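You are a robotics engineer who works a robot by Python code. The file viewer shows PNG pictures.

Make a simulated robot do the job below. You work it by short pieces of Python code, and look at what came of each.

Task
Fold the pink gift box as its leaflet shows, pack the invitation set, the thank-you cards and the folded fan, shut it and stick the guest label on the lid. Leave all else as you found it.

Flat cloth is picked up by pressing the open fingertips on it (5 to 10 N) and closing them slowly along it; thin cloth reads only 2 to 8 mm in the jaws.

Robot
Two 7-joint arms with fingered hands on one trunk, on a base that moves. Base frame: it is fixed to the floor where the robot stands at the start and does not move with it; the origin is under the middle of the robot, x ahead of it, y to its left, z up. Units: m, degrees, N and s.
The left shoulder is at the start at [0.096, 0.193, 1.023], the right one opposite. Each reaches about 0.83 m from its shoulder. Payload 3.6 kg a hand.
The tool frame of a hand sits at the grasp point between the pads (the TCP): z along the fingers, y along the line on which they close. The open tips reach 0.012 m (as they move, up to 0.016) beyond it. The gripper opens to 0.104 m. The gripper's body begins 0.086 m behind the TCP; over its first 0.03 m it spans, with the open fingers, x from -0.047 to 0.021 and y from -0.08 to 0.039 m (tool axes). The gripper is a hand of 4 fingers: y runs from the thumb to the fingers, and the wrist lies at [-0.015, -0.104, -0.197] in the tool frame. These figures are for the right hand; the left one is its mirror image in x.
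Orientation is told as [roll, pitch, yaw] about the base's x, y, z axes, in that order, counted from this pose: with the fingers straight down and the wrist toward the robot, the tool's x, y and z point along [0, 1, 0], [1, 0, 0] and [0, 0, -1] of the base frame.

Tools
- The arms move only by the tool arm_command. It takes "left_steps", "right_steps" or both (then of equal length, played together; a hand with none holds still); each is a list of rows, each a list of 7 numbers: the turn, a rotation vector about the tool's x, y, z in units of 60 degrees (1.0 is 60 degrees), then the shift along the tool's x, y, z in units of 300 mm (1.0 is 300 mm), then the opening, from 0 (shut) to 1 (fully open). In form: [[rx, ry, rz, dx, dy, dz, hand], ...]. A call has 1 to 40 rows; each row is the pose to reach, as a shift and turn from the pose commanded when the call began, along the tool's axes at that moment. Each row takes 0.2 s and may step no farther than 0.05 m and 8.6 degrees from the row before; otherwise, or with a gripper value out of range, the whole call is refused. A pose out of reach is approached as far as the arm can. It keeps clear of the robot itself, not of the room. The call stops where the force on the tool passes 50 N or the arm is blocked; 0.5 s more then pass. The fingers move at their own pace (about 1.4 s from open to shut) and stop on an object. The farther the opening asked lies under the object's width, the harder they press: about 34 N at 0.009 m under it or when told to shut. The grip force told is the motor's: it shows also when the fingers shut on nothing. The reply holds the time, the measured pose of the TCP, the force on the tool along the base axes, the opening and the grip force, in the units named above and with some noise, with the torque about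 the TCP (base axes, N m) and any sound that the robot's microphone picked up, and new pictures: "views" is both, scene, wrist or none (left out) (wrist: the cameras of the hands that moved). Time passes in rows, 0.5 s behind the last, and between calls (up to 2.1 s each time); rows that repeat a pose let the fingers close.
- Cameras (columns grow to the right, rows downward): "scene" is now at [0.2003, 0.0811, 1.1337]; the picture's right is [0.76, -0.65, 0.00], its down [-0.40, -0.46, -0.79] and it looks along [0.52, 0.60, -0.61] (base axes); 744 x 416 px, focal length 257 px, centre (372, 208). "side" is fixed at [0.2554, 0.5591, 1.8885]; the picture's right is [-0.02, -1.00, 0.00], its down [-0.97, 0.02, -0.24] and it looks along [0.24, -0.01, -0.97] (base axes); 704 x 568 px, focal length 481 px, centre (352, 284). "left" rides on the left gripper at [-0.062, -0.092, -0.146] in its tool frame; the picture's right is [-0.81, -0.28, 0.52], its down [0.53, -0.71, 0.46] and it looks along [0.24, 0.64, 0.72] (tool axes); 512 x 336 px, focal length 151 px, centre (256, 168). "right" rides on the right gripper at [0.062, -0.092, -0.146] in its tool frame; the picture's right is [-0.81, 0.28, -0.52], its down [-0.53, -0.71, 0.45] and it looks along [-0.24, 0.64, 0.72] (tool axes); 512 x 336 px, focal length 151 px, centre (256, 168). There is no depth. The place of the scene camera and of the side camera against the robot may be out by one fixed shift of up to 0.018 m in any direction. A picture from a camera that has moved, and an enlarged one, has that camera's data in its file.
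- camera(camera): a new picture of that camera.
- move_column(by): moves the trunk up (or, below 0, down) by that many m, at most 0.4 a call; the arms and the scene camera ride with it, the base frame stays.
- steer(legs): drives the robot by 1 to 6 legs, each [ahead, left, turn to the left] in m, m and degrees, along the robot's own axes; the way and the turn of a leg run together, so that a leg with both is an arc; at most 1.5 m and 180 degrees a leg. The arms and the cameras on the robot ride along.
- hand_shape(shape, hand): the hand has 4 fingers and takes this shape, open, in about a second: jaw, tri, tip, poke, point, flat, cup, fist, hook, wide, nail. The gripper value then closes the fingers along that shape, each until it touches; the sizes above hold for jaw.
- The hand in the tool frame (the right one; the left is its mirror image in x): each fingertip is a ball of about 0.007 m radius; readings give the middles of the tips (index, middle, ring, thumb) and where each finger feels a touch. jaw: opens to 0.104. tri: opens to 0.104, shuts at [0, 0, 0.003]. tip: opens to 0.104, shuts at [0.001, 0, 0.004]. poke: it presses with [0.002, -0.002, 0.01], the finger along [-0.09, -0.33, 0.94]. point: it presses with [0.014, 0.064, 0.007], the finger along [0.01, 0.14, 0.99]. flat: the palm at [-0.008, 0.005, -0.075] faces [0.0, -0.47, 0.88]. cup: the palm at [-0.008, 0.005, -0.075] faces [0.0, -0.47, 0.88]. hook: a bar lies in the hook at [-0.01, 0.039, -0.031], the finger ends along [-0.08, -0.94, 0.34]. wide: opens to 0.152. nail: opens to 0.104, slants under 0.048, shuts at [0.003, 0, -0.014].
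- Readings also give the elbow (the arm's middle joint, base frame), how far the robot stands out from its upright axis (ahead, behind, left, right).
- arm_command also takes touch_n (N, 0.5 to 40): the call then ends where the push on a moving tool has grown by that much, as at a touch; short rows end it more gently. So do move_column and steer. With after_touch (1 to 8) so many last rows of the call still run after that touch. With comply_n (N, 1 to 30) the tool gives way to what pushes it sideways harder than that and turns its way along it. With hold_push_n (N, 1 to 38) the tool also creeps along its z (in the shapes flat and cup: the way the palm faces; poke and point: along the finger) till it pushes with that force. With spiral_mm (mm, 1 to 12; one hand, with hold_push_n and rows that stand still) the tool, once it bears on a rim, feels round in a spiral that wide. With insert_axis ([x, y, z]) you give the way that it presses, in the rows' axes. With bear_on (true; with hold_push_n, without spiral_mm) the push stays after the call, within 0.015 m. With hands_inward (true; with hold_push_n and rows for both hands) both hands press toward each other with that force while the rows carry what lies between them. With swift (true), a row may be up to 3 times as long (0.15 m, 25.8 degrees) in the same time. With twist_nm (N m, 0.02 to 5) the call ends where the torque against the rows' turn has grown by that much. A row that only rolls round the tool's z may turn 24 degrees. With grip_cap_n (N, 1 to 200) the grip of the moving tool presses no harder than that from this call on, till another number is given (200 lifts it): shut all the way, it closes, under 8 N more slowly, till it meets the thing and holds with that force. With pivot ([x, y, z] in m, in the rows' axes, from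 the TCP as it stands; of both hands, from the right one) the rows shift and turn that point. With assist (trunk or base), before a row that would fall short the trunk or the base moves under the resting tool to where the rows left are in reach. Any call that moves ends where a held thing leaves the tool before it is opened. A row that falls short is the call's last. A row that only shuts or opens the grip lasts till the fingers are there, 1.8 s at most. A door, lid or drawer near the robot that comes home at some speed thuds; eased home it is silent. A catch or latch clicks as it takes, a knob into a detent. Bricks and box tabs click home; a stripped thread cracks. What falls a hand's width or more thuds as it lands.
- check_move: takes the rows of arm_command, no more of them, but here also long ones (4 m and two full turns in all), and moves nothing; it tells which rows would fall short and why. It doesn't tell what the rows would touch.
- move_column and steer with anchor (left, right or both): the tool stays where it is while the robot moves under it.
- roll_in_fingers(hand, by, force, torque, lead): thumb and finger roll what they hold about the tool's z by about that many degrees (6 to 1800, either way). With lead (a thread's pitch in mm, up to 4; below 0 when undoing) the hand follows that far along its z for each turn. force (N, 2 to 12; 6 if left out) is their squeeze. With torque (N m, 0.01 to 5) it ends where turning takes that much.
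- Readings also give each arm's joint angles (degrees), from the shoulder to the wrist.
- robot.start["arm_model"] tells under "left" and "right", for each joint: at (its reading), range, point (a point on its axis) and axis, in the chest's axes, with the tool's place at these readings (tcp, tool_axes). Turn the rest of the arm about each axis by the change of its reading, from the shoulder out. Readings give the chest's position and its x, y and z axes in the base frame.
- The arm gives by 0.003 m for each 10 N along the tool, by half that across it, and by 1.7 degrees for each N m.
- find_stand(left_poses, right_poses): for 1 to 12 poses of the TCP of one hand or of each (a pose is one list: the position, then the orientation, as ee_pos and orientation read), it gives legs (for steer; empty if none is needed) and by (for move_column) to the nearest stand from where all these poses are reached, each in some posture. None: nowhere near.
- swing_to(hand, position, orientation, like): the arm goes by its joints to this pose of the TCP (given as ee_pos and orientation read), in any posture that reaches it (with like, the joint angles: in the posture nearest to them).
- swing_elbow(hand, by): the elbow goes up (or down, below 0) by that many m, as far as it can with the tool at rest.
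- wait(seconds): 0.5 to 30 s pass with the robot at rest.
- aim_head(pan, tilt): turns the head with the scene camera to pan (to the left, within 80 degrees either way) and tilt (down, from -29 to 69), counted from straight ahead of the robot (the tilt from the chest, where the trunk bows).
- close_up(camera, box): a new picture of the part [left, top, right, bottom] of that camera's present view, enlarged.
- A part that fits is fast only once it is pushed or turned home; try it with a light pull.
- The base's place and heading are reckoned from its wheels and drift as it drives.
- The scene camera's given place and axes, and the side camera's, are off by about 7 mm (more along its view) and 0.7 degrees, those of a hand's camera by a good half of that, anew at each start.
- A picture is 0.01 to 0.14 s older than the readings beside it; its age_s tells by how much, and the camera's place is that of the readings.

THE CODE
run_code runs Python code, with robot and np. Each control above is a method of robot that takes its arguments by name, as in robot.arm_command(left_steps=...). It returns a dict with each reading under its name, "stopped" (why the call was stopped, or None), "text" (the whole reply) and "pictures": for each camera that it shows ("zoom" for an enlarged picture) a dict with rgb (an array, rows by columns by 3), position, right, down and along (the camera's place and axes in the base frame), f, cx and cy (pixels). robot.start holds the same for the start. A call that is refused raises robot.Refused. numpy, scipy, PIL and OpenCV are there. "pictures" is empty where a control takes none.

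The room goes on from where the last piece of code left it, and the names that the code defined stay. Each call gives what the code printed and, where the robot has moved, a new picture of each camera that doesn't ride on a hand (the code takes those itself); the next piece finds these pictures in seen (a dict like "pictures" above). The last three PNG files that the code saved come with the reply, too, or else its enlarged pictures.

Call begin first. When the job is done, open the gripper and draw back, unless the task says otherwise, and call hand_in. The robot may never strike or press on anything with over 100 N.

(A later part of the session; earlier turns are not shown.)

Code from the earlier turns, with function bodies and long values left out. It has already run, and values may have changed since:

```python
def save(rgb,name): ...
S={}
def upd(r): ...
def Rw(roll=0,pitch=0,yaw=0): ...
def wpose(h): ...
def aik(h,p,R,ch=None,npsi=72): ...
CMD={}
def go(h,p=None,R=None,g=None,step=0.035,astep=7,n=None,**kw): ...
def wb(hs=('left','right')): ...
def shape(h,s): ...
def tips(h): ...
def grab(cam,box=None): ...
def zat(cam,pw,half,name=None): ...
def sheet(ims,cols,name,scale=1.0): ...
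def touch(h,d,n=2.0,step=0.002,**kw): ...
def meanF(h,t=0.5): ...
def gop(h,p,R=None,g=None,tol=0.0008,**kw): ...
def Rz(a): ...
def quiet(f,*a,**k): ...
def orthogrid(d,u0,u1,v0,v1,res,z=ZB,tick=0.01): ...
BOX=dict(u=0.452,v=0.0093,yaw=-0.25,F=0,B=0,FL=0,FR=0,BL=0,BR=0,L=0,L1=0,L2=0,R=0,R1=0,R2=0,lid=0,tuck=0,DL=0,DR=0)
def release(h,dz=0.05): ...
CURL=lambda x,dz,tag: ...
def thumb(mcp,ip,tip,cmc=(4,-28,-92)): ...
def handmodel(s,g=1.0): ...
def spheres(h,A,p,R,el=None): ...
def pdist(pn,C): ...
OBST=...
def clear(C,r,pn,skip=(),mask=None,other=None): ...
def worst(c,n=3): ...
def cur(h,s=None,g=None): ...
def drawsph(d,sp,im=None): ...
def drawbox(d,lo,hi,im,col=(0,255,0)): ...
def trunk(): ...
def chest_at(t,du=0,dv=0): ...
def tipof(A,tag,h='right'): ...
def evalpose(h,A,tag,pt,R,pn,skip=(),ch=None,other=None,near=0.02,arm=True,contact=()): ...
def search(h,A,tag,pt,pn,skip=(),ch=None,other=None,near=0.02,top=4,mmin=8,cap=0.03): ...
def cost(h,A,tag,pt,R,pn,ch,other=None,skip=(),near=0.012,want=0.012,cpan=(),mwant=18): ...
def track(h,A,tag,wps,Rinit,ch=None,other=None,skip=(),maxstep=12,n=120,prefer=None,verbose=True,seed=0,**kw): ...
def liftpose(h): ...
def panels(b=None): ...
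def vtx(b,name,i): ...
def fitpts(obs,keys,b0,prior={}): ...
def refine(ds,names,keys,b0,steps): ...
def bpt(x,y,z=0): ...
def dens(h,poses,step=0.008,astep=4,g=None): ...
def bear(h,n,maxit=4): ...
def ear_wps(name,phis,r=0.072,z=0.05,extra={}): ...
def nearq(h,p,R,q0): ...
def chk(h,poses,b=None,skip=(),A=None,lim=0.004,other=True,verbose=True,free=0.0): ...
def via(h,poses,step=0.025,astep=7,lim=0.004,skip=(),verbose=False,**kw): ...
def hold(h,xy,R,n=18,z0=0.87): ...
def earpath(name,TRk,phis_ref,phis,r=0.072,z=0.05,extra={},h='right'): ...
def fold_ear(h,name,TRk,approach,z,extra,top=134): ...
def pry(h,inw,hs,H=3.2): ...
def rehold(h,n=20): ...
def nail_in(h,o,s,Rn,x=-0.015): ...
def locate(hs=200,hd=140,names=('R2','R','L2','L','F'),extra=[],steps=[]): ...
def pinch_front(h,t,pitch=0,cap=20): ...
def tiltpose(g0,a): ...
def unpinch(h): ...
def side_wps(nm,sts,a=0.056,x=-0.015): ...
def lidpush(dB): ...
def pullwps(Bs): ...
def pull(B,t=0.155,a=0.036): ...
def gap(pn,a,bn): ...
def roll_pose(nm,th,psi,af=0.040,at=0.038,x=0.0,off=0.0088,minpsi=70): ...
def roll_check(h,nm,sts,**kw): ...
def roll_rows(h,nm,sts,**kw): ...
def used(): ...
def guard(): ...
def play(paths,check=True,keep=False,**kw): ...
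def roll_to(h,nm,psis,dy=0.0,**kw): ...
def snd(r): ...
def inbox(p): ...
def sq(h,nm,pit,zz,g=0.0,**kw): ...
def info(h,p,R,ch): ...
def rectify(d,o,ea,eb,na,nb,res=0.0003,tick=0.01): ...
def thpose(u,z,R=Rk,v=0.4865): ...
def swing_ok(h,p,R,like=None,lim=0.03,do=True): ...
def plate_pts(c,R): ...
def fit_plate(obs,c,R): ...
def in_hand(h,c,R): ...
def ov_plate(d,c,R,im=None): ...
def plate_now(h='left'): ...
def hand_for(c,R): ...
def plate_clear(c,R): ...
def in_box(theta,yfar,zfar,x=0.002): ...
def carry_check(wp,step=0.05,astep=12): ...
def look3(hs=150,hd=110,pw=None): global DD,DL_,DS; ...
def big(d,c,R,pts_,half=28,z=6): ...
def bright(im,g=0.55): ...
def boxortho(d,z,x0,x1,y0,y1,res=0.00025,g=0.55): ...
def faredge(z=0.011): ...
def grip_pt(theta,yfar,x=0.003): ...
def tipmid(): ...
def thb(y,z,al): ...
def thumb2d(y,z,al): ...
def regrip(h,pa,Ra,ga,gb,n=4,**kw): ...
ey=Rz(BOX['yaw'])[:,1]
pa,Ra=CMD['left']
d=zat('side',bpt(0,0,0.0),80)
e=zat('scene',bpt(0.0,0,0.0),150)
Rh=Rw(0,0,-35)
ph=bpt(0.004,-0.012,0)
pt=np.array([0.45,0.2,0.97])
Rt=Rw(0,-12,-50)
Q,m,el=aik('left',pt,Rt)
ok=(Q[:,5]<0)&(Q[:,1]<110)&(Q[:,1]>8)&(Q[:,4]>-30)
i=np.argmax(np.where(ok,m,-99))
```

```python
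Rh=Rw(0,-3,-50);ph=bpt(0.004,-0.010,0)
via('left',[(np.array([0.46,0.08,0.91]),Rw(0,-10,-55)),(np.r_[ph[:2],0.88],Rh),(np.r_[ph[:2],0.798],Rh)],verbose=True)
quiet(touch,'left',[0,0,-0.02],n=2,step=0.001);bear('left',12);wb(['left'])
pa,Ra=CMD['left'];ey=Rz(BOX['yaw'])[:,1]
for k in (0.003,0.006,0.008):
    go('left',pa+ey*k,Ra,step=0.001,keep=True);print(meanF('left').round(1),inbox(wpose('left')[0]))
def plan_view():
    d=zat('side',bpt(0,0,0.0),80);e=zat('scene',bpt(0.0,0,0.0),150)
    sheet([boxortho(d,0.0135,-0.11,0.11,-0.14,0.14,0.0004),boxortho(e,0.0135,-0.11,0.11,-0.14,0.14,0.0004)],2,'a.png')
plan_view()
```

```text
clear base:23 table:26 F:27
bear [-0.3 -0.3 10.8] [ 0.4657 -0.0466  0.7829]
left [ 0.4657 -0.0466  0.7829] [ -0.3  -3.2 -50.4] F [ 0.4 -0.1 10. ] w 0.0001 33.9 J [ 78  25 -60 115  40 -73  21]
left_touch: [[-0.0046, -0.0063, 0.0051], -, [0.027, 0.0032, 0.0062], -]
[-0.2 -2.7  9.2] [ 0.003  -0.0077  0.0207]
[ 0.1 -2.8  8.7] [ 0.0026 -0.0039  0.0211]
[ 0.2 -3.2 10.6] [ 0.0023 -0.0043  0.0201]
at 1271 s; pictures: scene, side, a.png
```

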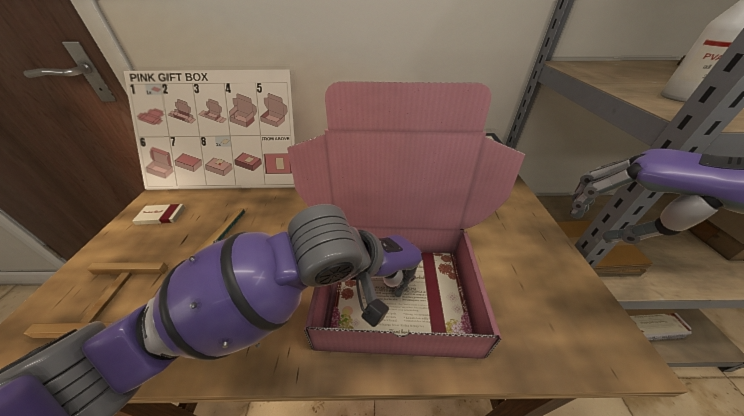

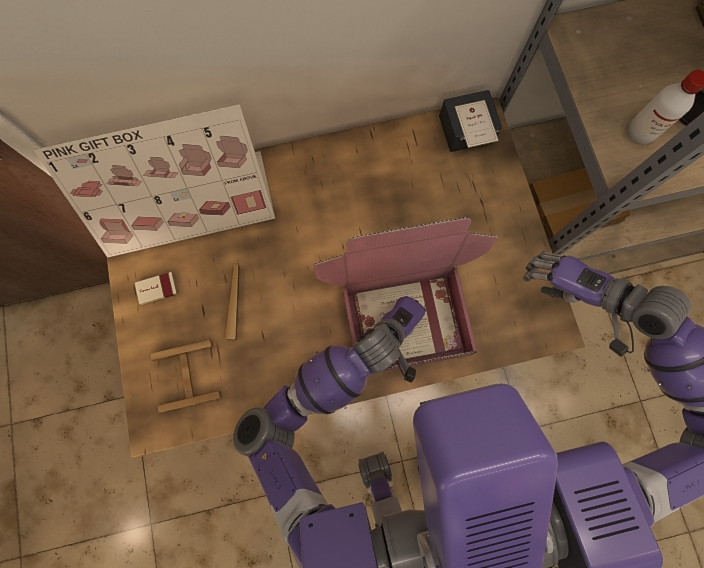

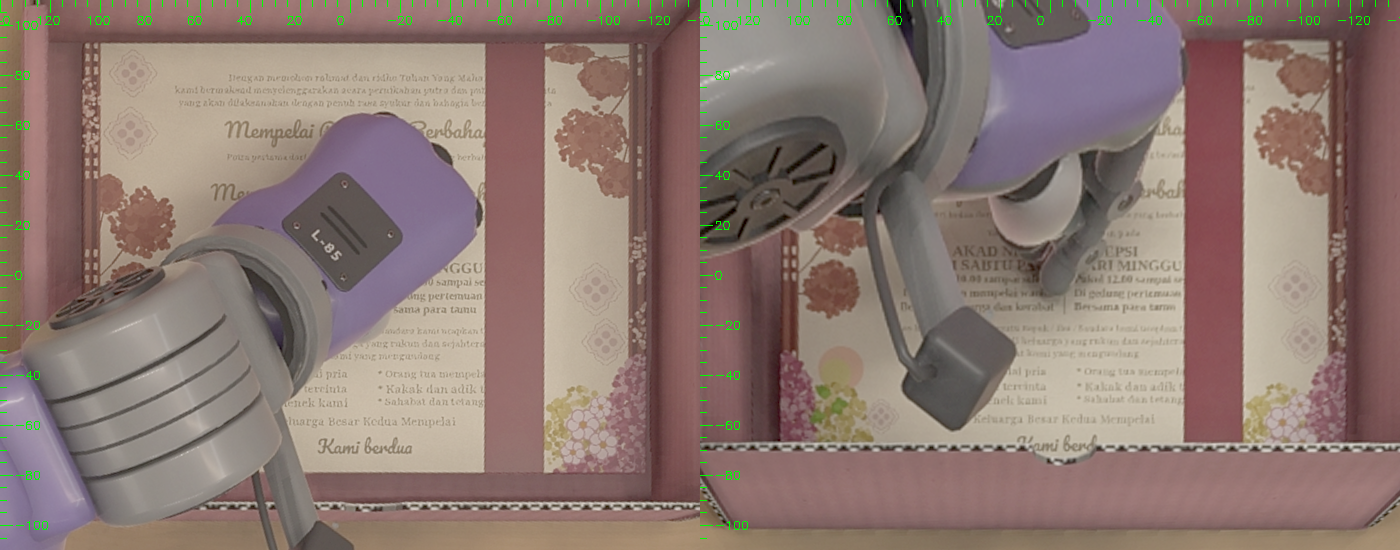

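```python
bear('left',23);pa,Ra=CMD['left']
for k in (0.004,0.008,0.012):
    go('left',pa+ey*k,Ra,step=0.001,keep=True);print(meanF('left').round(1),inbox(wpose('left')[0]),S['left_touch'])
plan_view()
```

```text
bear [-0.5 -2.8 21.2] [ 0.4664 -0.0417  0.7819]
[-1.4 -6.2 20.9] [ 0.0034 -0.0019  0.0195] [[-0.006, -0.0069, 0.0053], None, [0.0277, 0.003, 0.0059], None]
[ 0.5 -5.6 21. ] [0.0033 0.0023 0.0209] [[-0.0058, -0.0059, 0.0059], None, [0.0269, 0.0032, 0.0061], None]
[-0.9 -5.5 19.2] [0.0019 0.0054 0.0211] [[-0.0051, -0.0055, 0.0048], None, [0.0266, 0.0022, 0.0063], None]
at 1283 s; pictures: scene, side, a.png
```

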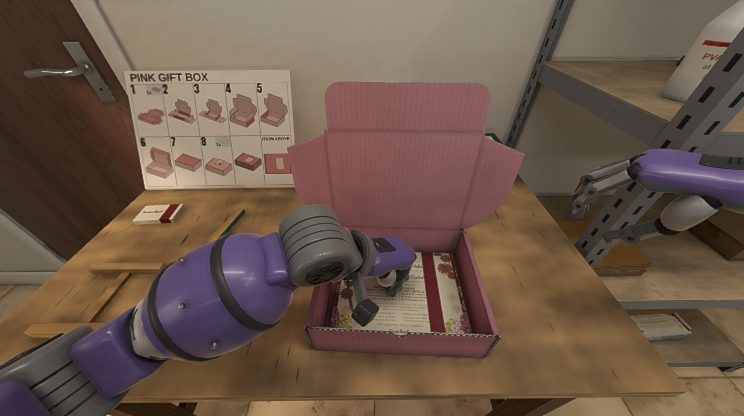

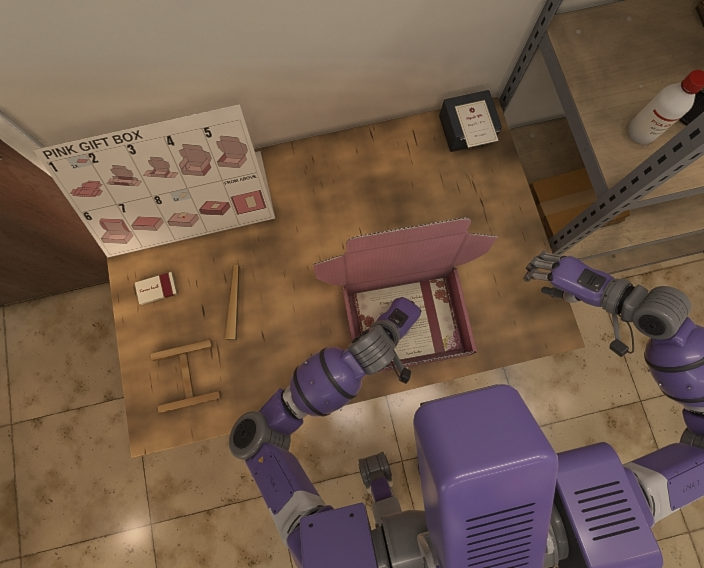

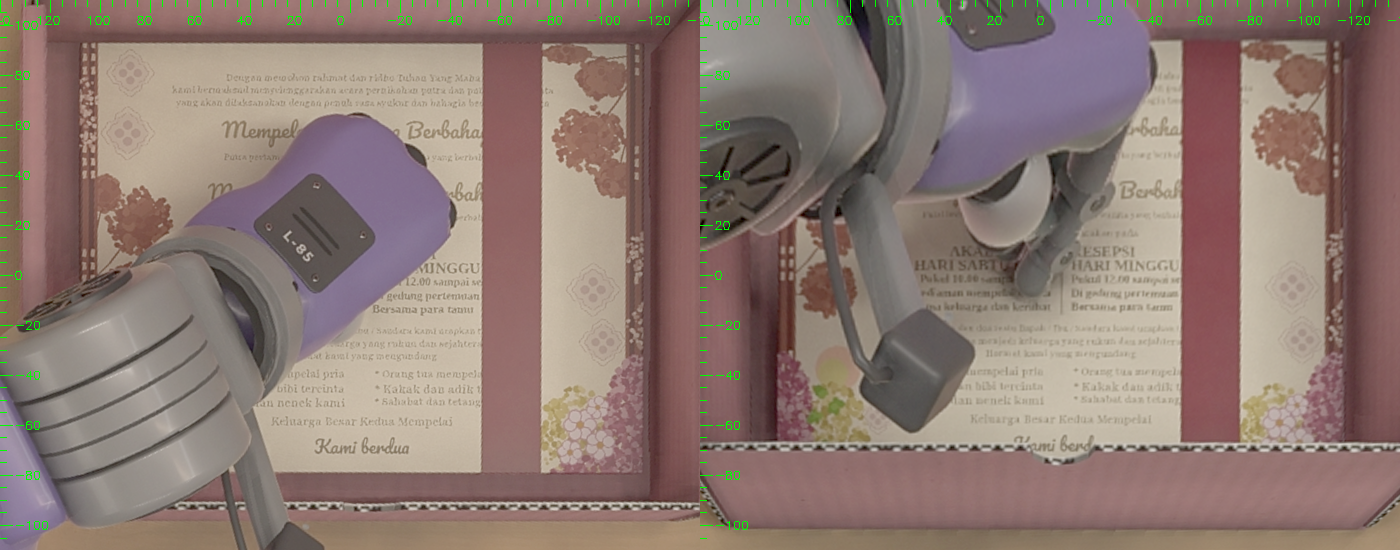

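```python
pa,Ra=CMD['left']
go('left',pa+ey*0.03,Ra,step=0.001,keep=True);print(meanF('left').round(1))
release('left',0.03);pa,Ra=CMD['left']
via('left',[(np.r_[pa[:2],0.89],Ra),(np.array([0.47,0.18,0.91]),Rw(0,-10,-40))],verbose=True)
plan_view()
```

```text
[-1.8 -7.3 21.1]
clear lid:45 B:49 base:50
at 1296 s; pictures: scene, side, a.png
```

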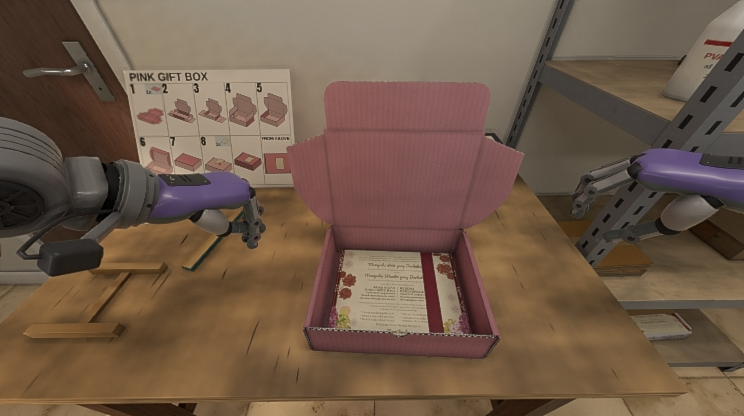

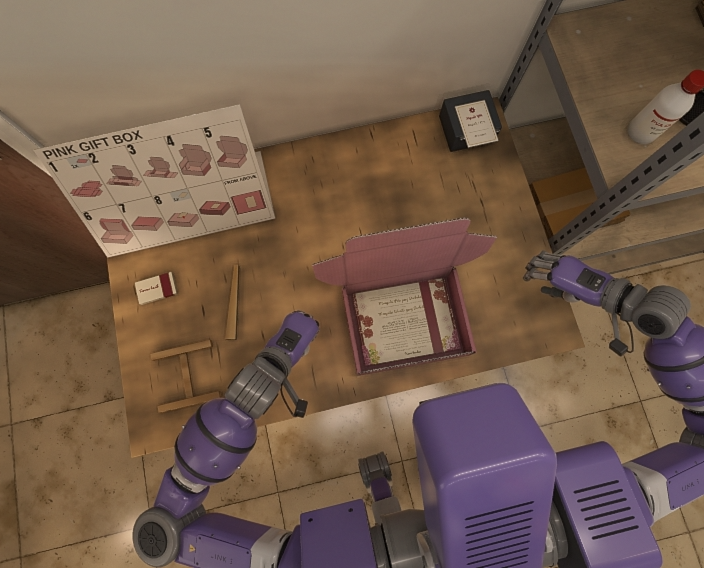

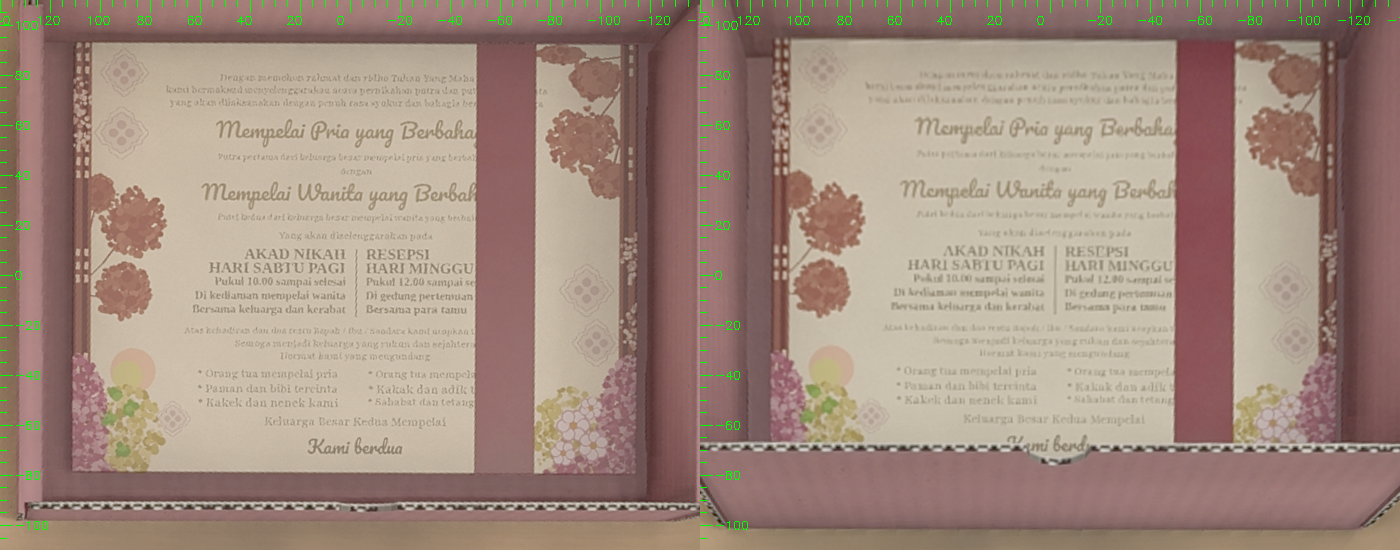

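```python
BOX.update(v=-0.034)
upd(robot.aim_head(pan=35,tilt=32))
via('left',[(np.array([0.42,0.14,0.90]),Rw(0,-10,-50))]) if False else None
ID=zat('side',[0.64,0.44,0.77],70);IS=zat('scene',[0.64,0.44,0.77],70)
sheet([orthogrid(ID,0.50,0.76,0.27,0.62,0.0005,z=0.774),orthogrid(IS,0.50,0.76,0.27,0.62,0.0005,z=0.774)],2,'a.png');sheet([ID['rgb'],IS['rgb']],2,'b.png')
```

```text
at 1300 s; pictures: scene, side, a.png, b.png
```

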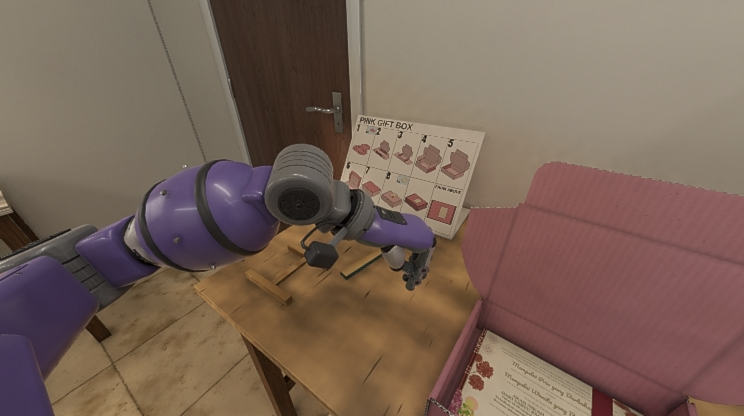

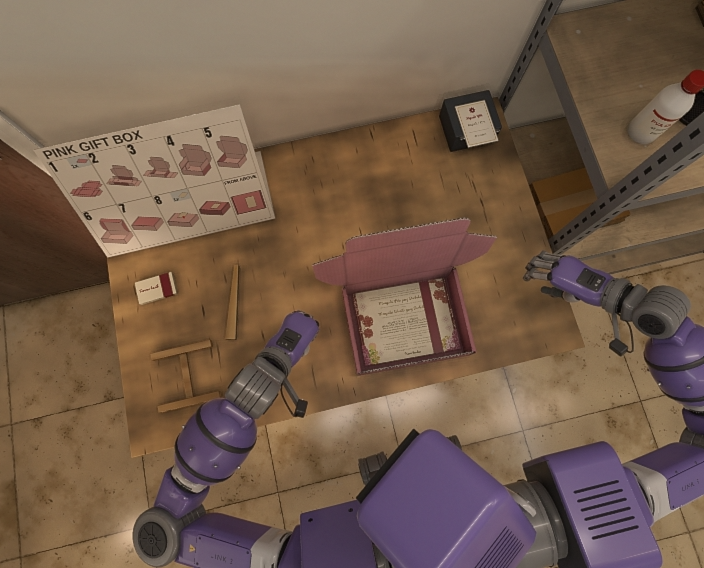

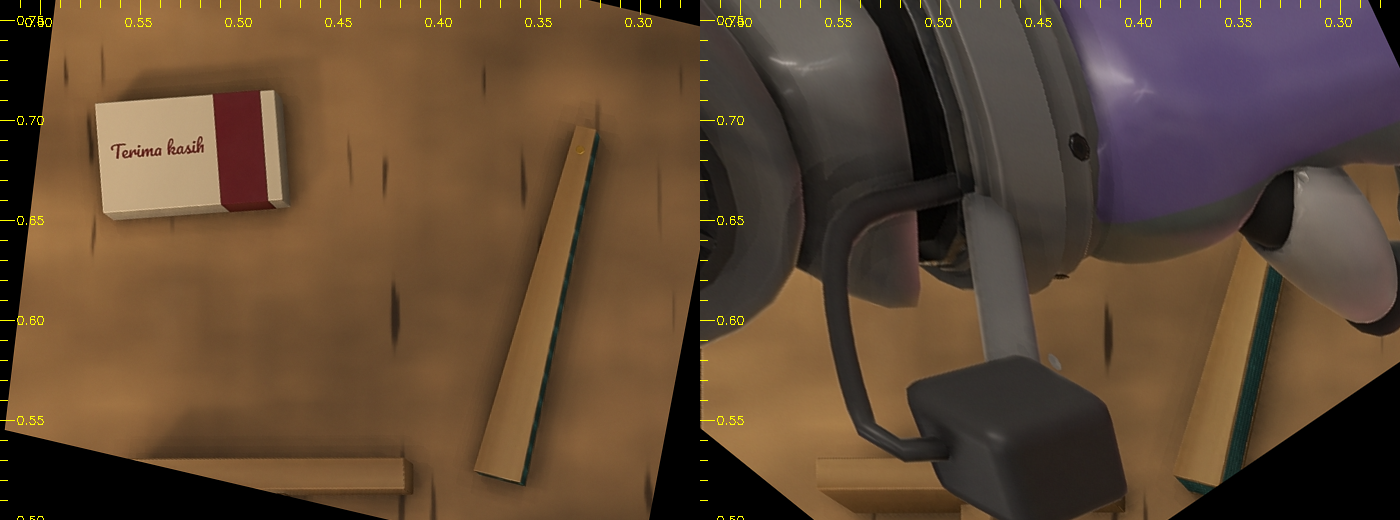

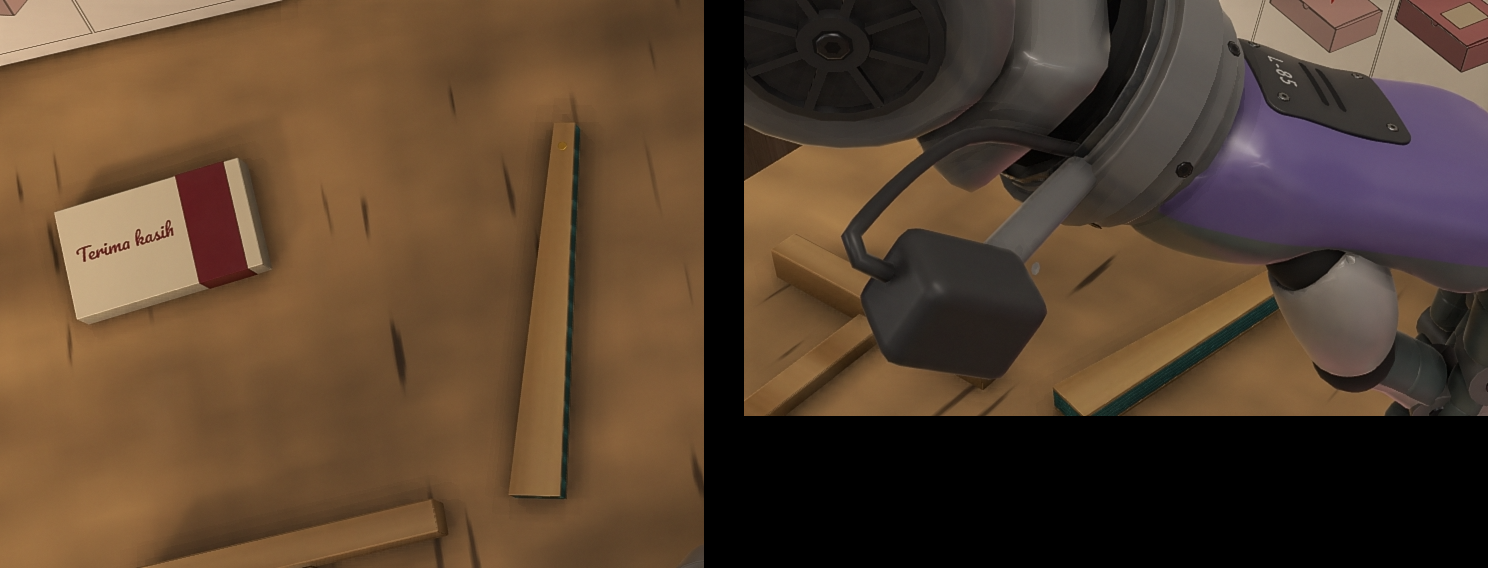

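```python
CC=np.array([0.6844,0.5255,0.772]);FC=np.array([0.598,0.352,0.772])
for t in (0.065,0.0,-0.06):
    ch=chest_at(t)
    for o in [(0,0,4),(10,0,4),(20,0,4),(30,0,4),(-15,0,4)]:
        print(t,o,info('left',CC,Rw(*o),ch))
    print(t,'fan',info('left',FC,Rw(0,0,-104),ch),'|',info('left',FC,Rw(0,0,76),ch))
for o in [(0,0,-3),(20,0,-3),(0,0,-93),(20,0,-93),(0,0,-30)]: print('box',o,info('left',bpt(0.03,0.03,0.025),Rw(*o),None))
```

```text
0.065 (0, 0, 4) -
0.065 (10, 0, 4) 30 [ 93  37 -18  32  38 -55 -22] el[0.32 0.38 0.98]
0.065 (20, 0, 4) 41 [ 87  37 -20  43  26 -56 -14] el[0.31 0.38 0.96]
0.065 (30, 0, 4) 47 [ 85  37 -25  49  17 -56  -7] el[0.3  0.37 0.95]
0.065 (-15, 0, 4) -
0.065 fan - | 22 [114  46 -97  82  52 -92 117] el[0.32 0.4  1.04]
0.0 (0, 0, 4) 33 [101  43 -21  35  51 -65 -22] el[0.32 0.4  0.94]
0.0 (10, 0, 4) 45 [ 96  45 -26  47  44 -64 -14] el[0.31 0.41 0.93]
0.0 (20, 0, 4) 50 [ 93  45 -29  55  34 -64  -8] el[0.3  0.41 0.92]
0.0 (30, 0, 4) 49 [ 90  43 -29  61  23 -66  -5] el[0.3 0.4 0.9]
0.0 (-15, 0, 4) -
0.0 fan 14 [121  37 -90  25 -56 101  65] el[0.36 0.36 1.  ] | 17 [126  50 -99  90  57 -98 117] el[0.32 0.42 1.02]
-0.06 (0, 0, 4) 35 [109  46 -31  37  56 -69 -18] el[0.32 0.41 0.92]
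-0.06 (10, 0, 4) 44 [103  46 -30  49  46 -70 -13] el[0.31 0.41 0.9 ]
-0.06 (20, 0, 4) 44 [100  47 -32  57  37 -70  -8] el[0.31 0.41 0.89]
-0.06 (30, 0, 4) 43 [ 97  45 -31  63  25 -72  -7] el[0.31 0.41 0.87]
-0.06 (-15, 0, 4) -
-0.06 fan 10 [128  38 -93  28 -53 104  70] el[0.36 0.37 0.97] | 13 [ 134   50 -100   91   61 -102  114] el[0.32 0.42 0.99]
box (0, 0, -3) 27 [106  25 -91 115  35 -88  88] el[0.36 0.3  1.  ]
box (20, 0, -3) 21 [ 123    9 -110  106   49  -93   93] el[0.39 0.22 1.08]
box (0, 0, -93) 48 [ 96  29 -69  93  89 -67 -38] el[0.34 0.33 0.96]
box (20, 0, -93) 33 [ 86  34 -64 110  64 -61 -34] el[0.31 0.35 0.93]
box (0, 0, -30) 28 [ 92  31 -73 115  38 -76  49] el[0.33 0.33 0.94]
at 1300 s; pictures: none, as the robot has not moved
```

```python
for ro in (15,25,35): print(ro,'fan',info('left',FC,Rw(ro,0,-104),None),'| box',info('left',bpt(0.043,-0.015,0.025),Rw(ro,0,-3),None),'|',info('left',bpt(0.043,-0.015,0.025),Rw(ro,0,-20),None))
shape('left','tip');go('left',g=0.72,n=5);print(S['left_fingertips'],S['left_grip_width'])
Rc=Rw(18,0,4.2)
tp=np.array(S['left_fingertips']);tm=(tp[0]+tp[3])/2
OBST['cards']=((0.654,0.478,0.7),(0.715,0.573,0.774));OBST['fan']=((0.52,0.32,0.7),(0.70,0.385,0.773))
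pc=np.r_[CC[:2],0.7698]-Rc@tm
via('left',[(np.array([0.56,0.36,0.90]),Rw(12,-8,-15)),(pc+[-0.01,0,0.07],Rc),(pc+[0,0,0.03],Rc)],step=0.03,verbose=True)
gop('left',pc+[0,0,0.022],Rc,step=0.01);wb(['left']);print(tips('left'))
IL=grab('left');ID=zat('side',CC,59)
sheet([ID['rgb'],IL['rgb'],orthogrid(IL,0.62,0.76,0.45,0.60,0.0004,z=0.774)],3,'a.png')
```

```text
15 fan 30 [104  46 -74  41 -61  84  60] el[0.31 0.4  1.01] | box 21 [ 118    6 -103   99   46  -93   90] el[0.39 0.2  1.05] | 26 [109  13 -94 105  35 -89  70] el[0.38 0.24 1.01]
25 fan 38 [ 94  53 -61  54 -63  77  58] el[0.27 0.43 1.  ] | box 17 [ 120   -2 -108   92   50  -97   87] el[0.39 0.16 1.06] | 22 [ 116    6 -104  101   39  -92   73] el[0.39 0.2  1.04]
35 fan 44 [ 83  56 -48  63 -64  70  52] el[0.24 0.45 0.97] | box 13 [ 122   -9 -112   85   53 -101   83] el[0.39 0.12 1.07] | 17 [ 119   -1 -109   97   40  -97   72] el[0.39 0.16 1.05]
[[0.0003, 0.0438, 0.0043], [0.009, -0.0044, -0.0473], [0.0251, -0.0073, -0.0551], [0.0002, -0.0451, 0.003]] 0.0766
clear cards:22 table:32 leaf:52
left [0.6847 0.5241 0.7956] [18.1 -0.2  4.2] F [-0.7  0.1 -0.2] w 0.0766 0.1 J [ 93  42 -37  43  40 -55  -9]
[[0.7283 0.5289 0.7918]
 [0.6806 0.5177 0.8433]
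 [0.6767 0.5303 0.8557]
 [0.6396 0.5219 0.7927]]
at 1309 s; pictures: scene, side
```

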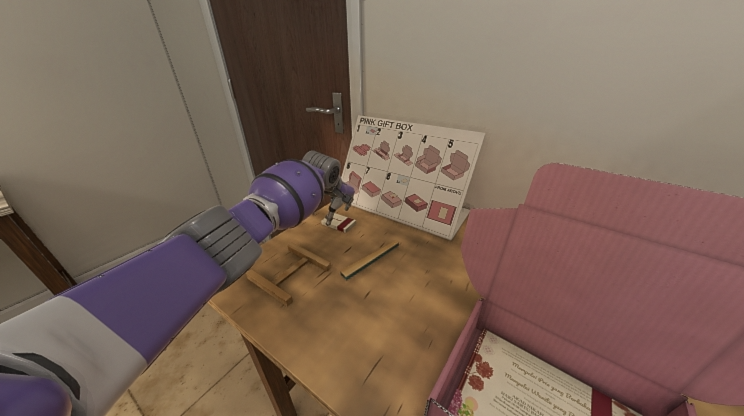

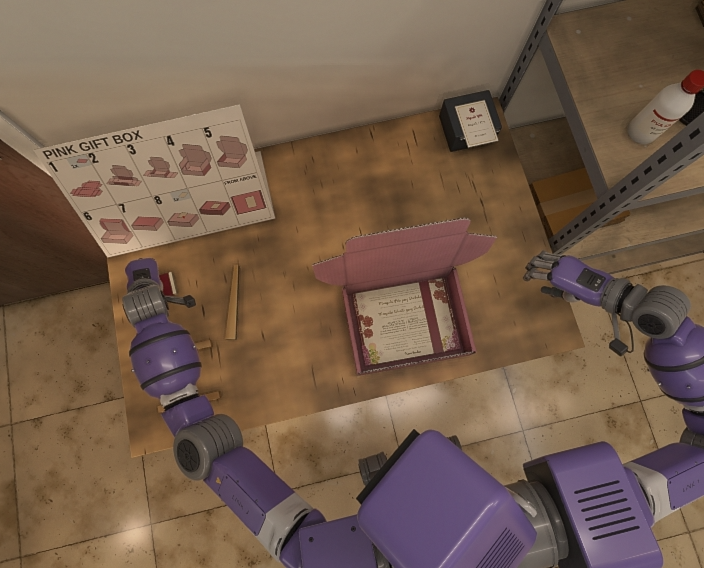

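```python
sheet([IL['rgb'],orthogrid(IL,0.62,0.76,0.45,0.60,0.0004,z=0.774)],2,'b.png')
r=go('left',pc+[0,0,-0.001],Rc,step=0.002,touch_n=2,keep=True);wb(['left']);print(tips('left')[[0,3]],meanF('left'))
pa,Ra=CMD['left']
if r['stopped']: pa=pa+[0,0,0.001]
go('left',pa,Ra,g=0.0,n=7,grip_cap_n=12,keep=True);wb(['left']);print(tips('left')[[0,3]],meanF('left'))
go('left',pa+[0,0,0.035],Ra,step=0.006,keep=True);wb(['left']);print(meanF('left'))
IL=grab('left');IS=zat('scene',CC+[0,0,0.03],62)
sheet([IL['rgb'],IS['rgb']],2,'a.png')
```

```text
left [0.6848 0.5231 0.7738] [18.1 -0.2  4.2] F [ 0.4  0.2 -0.3] w 0.0766 0.0 J [ 92  41 -37  40  40 -52 -10]
[[0.7283 0.5279 0.77  ]
 [0.6397 0.5209 0.7709]] [-0.0922 -0.1439  0.32  ]
left [0.6845 0.5232 0.7735] [18.1 -0.2  4.2] F [ 0.6  0.2 -0.1] w 0.0489 12.2 J [ 92  41 -37  40  40 -52 -10]
left_touch: [[-0.0001, 0.0283, 0.0041], -, -, [0.0, -0.0263, 0.003]]
[[0.7173 0.5264 0.7697]
 [0.6526 0.5226 0.771 ]] [ 0.3317 -0.1223 -0.11  ]
left [0.6862 0.5252 0.8099] [18.1 -0.3  4.2] F [-0.2 -0.9 -0.9] w 0.0489 11.6 J [ 94  43 -36  44  39 -56  -9]
left_touch: [[0.0002, 0.0274, 0.0041], -, -, [0.0009, -0.0273, 0.0028]]
[ 0.1096 -0.2996 -0.85  ]
at 1318 s; pictures: scene, side, b.png, a.png
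```

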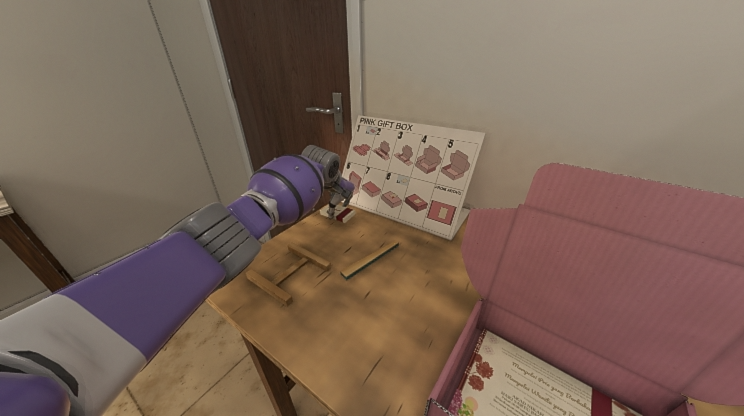

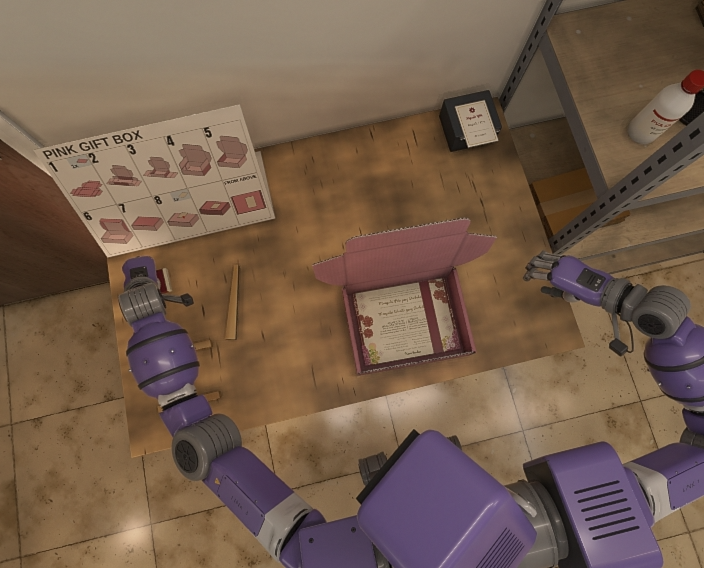

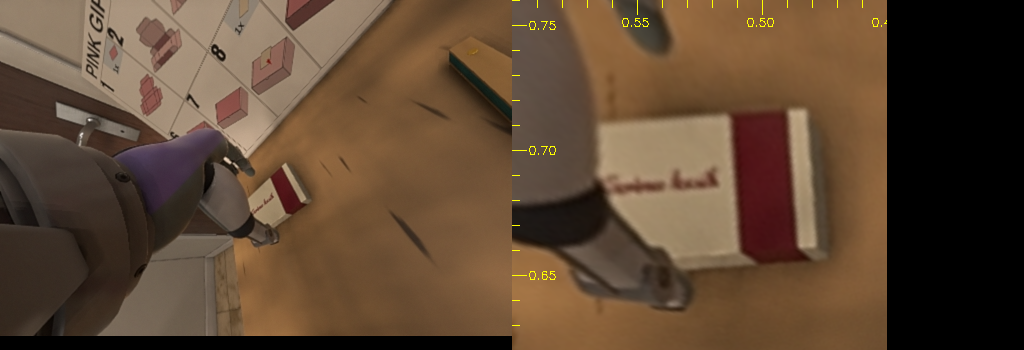

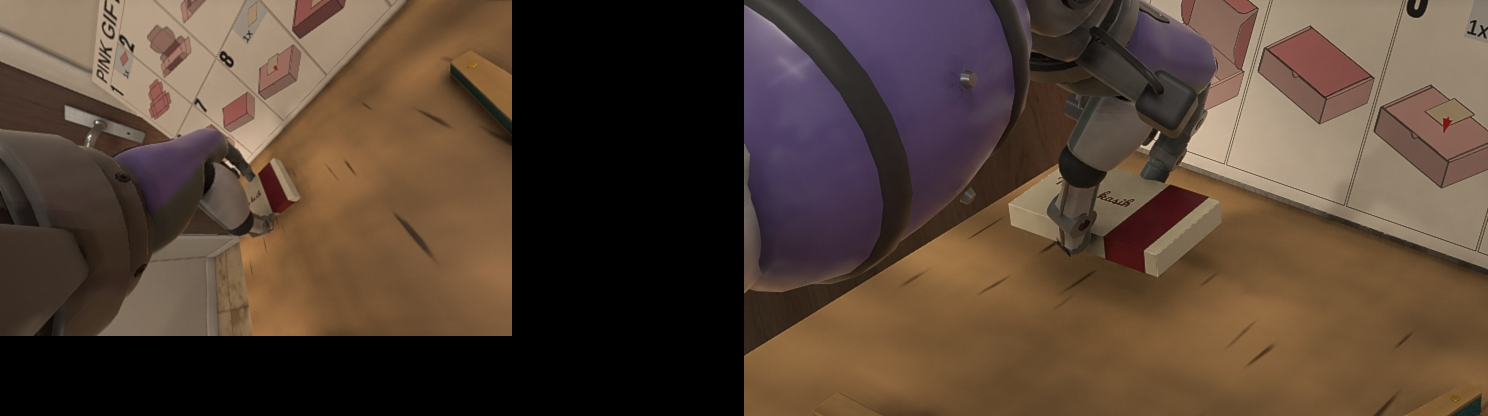

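```python
OBST.pop('cards');Rp_=Rw(18,0,BOX['yaw']-85)
pt=bpt(-0.015,0.04,0.0135);pt[2]+=0.0125
via('left',[(np.array([0.60,0.40,0.88]),Rw(18,0,-15)),(np.array([0.46,0.17,0.90]),Rw(18,0,-65)),(np.r_[pt[:2],0.89],Rp_)],step=0.025,astep=5,verbose=True,lim=0.015)
upd(robot.aim_head(pan=0,tilt=42))
via('left',[(pt+[0,0,0.022],Rp_)],step=0.012,verbose=True);wb(['left'])
IL=grab('left');IS=zat('scene',pt,130);sheet([IL['rgb'],IS['rgb']],2,'a.png')
```

```text
clear table:45 L1:46 L2:48
clear base:35 table:38 F:53
left [0.4479 0.0076 0.8103] [ 17.9   0.2 -88.2] F [ 0.7  0.  -0.8] w 0.0488 11.8 J [ 79  36 -55 123  58 -71 -24]
left_touch: [[-0.0003, 0.0283, 0.004], -, -, [0.0015, -0.0265, 0.0026]]
at 1326 s; pictures: scene, side, a.png
```

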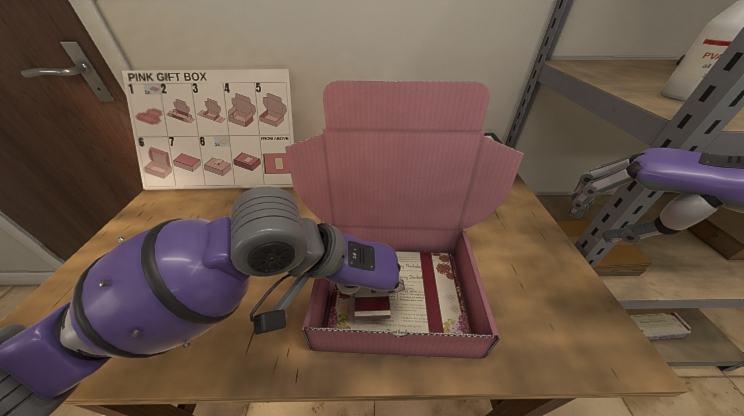

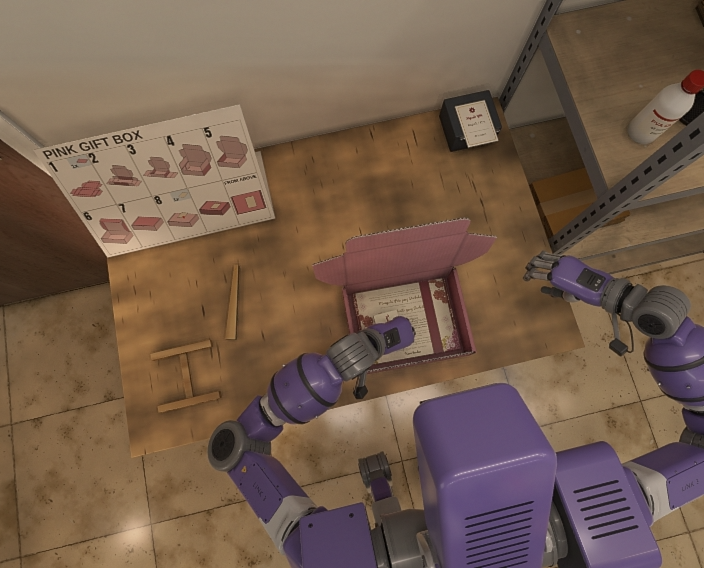

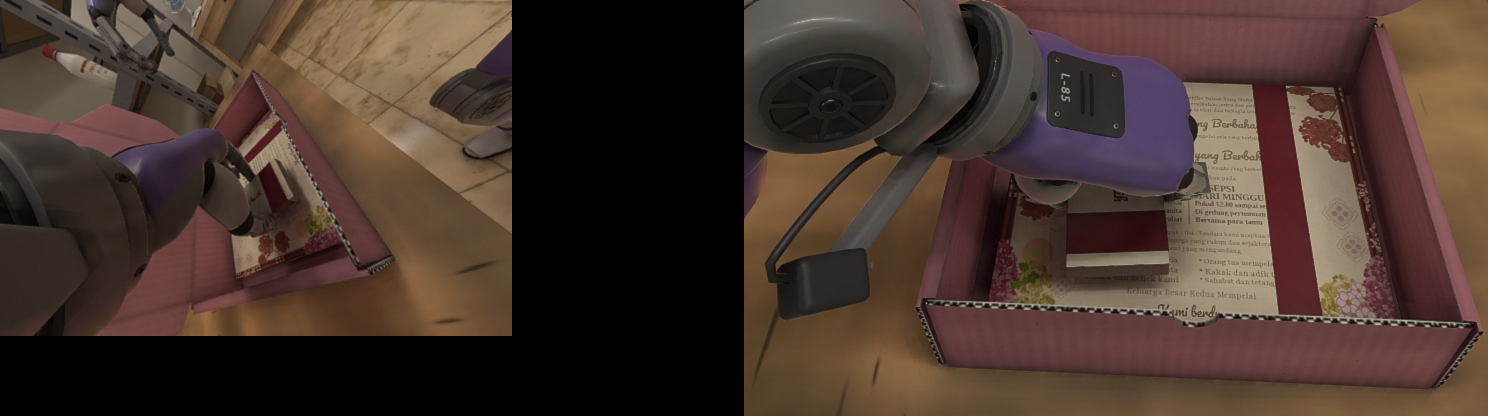

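```python
r=go('left',pt+[0,0,-0.004],Rp_,step=0.002,touch_n=2,keep=True);wb(['left']);print(inbox(tips('left')[0]),meanF('left'))
pa,Ra=CMD['left'];go('left',pa,Ra,g=0.65,n=5,keep=True);wb(['left'])
via('left',[(pa+[0,0,0.10],Ra),(np.array([0.47,0.17,0.90]),Rw(20,0,-90),0.4)],lim=0.003,verbose=True)
Rf=Rw(22,0,-104.1);tp=np.array(S['left_fingertips']);tm=(tp[0]+tp[3])/2
pf=np.array([0.598,0.352,0.769])-Rf@tm
via('left',[(pf+[-0.02,-0.03,0.09],Rf),(pf+[0,0,0.025],Rf)],lim=0.005,verbose=True,step=0.02);gop('left',pf+[0,0,0.02],Rf,step=0.01);wb(['left']);print(tips('left')[[0,3]])
IL=grab('left');ID=zat('side',bpt(0,0,0),80)
sheet([ID['rgb'],IL['rgb']],2,'a.png');save(orthogrid(IL,0.50,0.72,0.28,0.42,0.0004,z=0.773),'b.png')
```

```text
stopped: stopped in row 13 (left hand): the force on the tool changed by as much as was asked; the commanded pose now lies on the row's line, as far along as the tool got
left [0.4503 0.008  0.7884] [ 17.9   0.1 -87.7] F [0.4 0.6 1.6] w 0.0487 11.9 J [ 76  36 -56 121  56 -69 -25]
left_touch: [[0.001, 0.0281, 0.004], -, -, [0.0013, -0.0264, 0.0032]]
[-0.0099  0.009   0.0214] [-0.1767  0.5595  0.69  ]
left [0.4504 0.0079 0.7882] [ 17.8   0.1 -87.7] F [-0.4 -0.5 -0.7] w 0.0675 0.1 J [ 76  36 -56 121  56 -69 -25]
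clear L2:33 L1:34 FL:36
clear fan:14 table:26 rack:64
left [0.5971 0.3539 0.7936] [  22.    -0.2 -104.3] F [-0.6 -1.1 -0.2] w 0.0416 0.0 J [  88   46  -36   52   97  -90 -117]
[[0.5915 0.3267 0.7896]
 [0.6056 0.3812 0.7903]]
at 1339 s; pictures: scene, side, a.png, b.png
```

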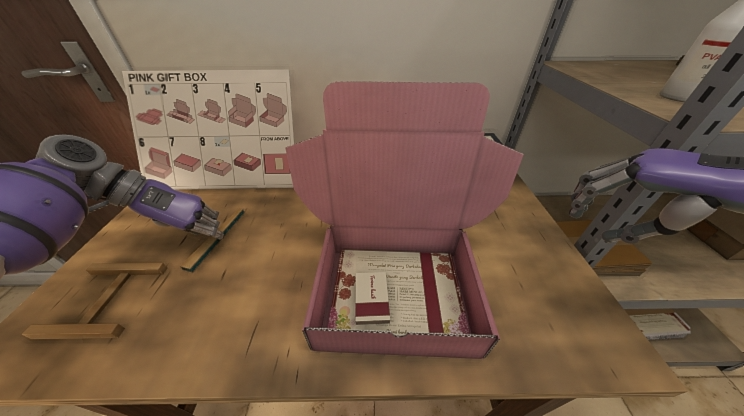

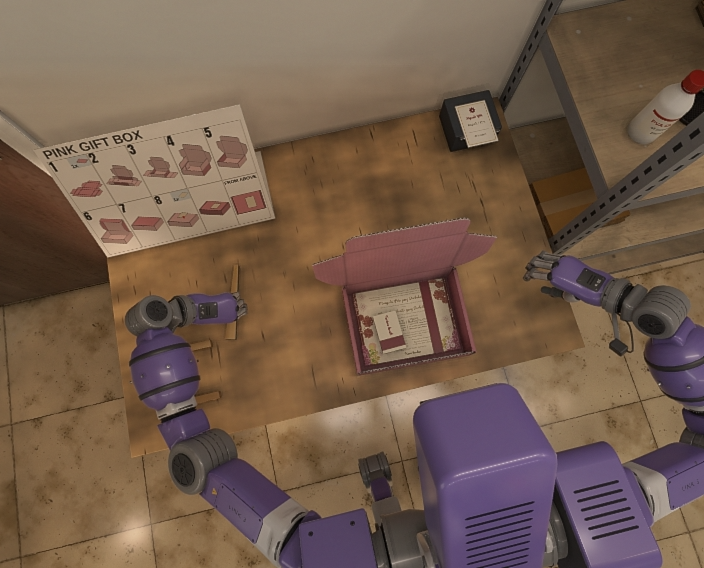

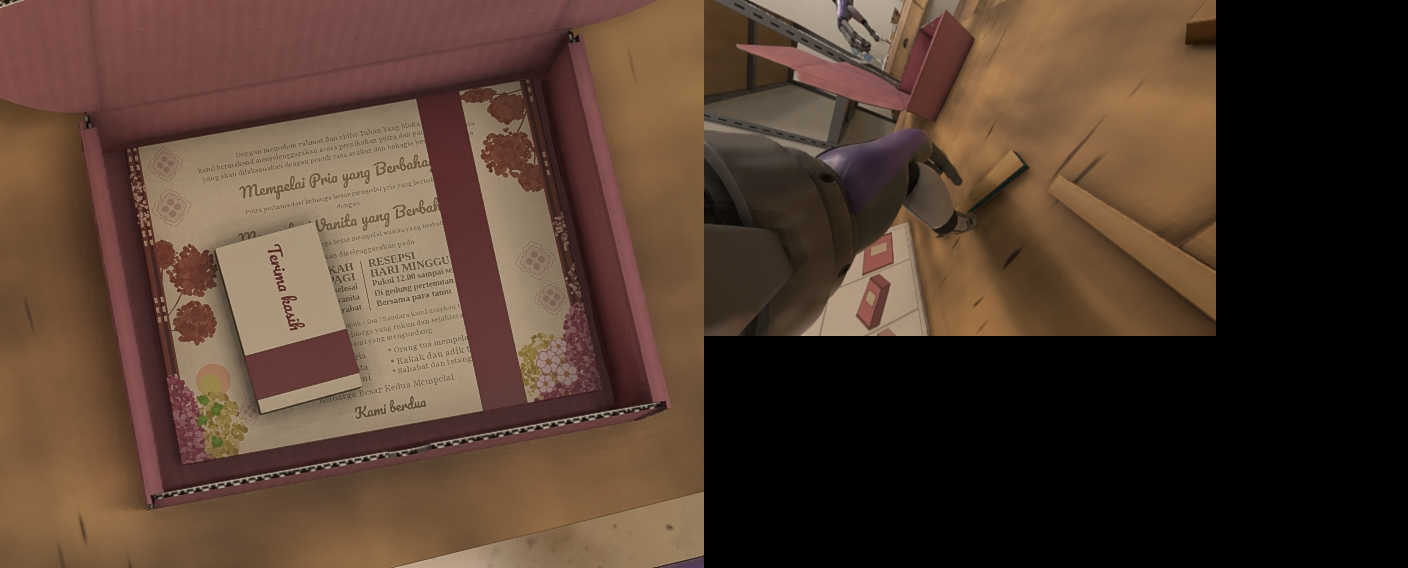

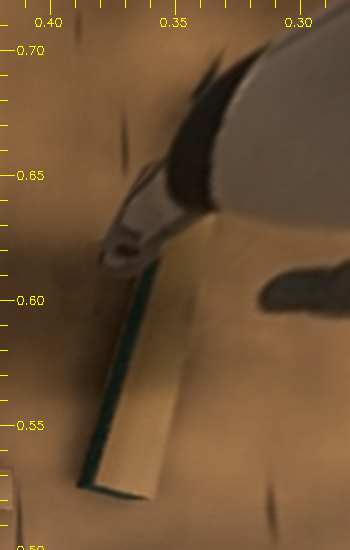

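```python
r=go('left',pf+[0,0,-0.0015],Rf,step=0.002,touch_n=2,keep=True);print(tips('left')[[0,3]],meanF('left'))
pa,Ra=CMD['left']
if r['stopped']: pa=pa+[0,0,0.0008]
go('left',pa,Ra,g=0.0,n=6,grip_cap_n=12,keep=True);wb(['left']);print(tips('left')[[0,3]],meanF('left'))
go('left',pa+[0,0,0.04],Ra,step=0.006,keep=True);wb(['left']);print(meanF('left'))
IL=grab('left');IS=zat('scene',FC+[0,0,0.03],70)
sheet([IL['rgb'],IS['rgb']],2,'a.png')
```

```text
stopped: stopped in row 11 (left hand): the force on the tool changed by as much as was asked; the commanded pose now lies on the row's line, as far along as the tool got
[[0.5921 0.3258 0.7671]
 [0.6062 0.3803 0.7678]] [-0.1257 -0.1571  0.4   ]
left [0.5968 0.3531 0.7729] [  21.9   -0.3 -104.4] F [ 0.2  0.3 -0.3] w 0.0151 5.4 J [  87   45  -36   50   97  -89 -119]
left_touch: [[-0.0012, 0.0074, 0.0033], -, -, [-0.0003, -0.0101, 0.0025]]
[[0.5944 0.3402 0.7681]
 [0.6018 0.3685 0.7703]] [-0.1117  0.5762 -0.11  ]
left [0.5979 0.3528 0.8128] [  21.9   -0.3 -104.3] F [-0.4 -0.5 -0.5] w 0.0151 5.7 J [  89   47  -35   54   97  -92 -115]
left_touch: [[-0.0005, 0.0081, 0.0035], -, -, [-0.0004, -0.0102, 0.0038]]
[-0.1858 -0.1034 -0.42  ]
at 1348 s; pictures: scene, side, a.png
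```

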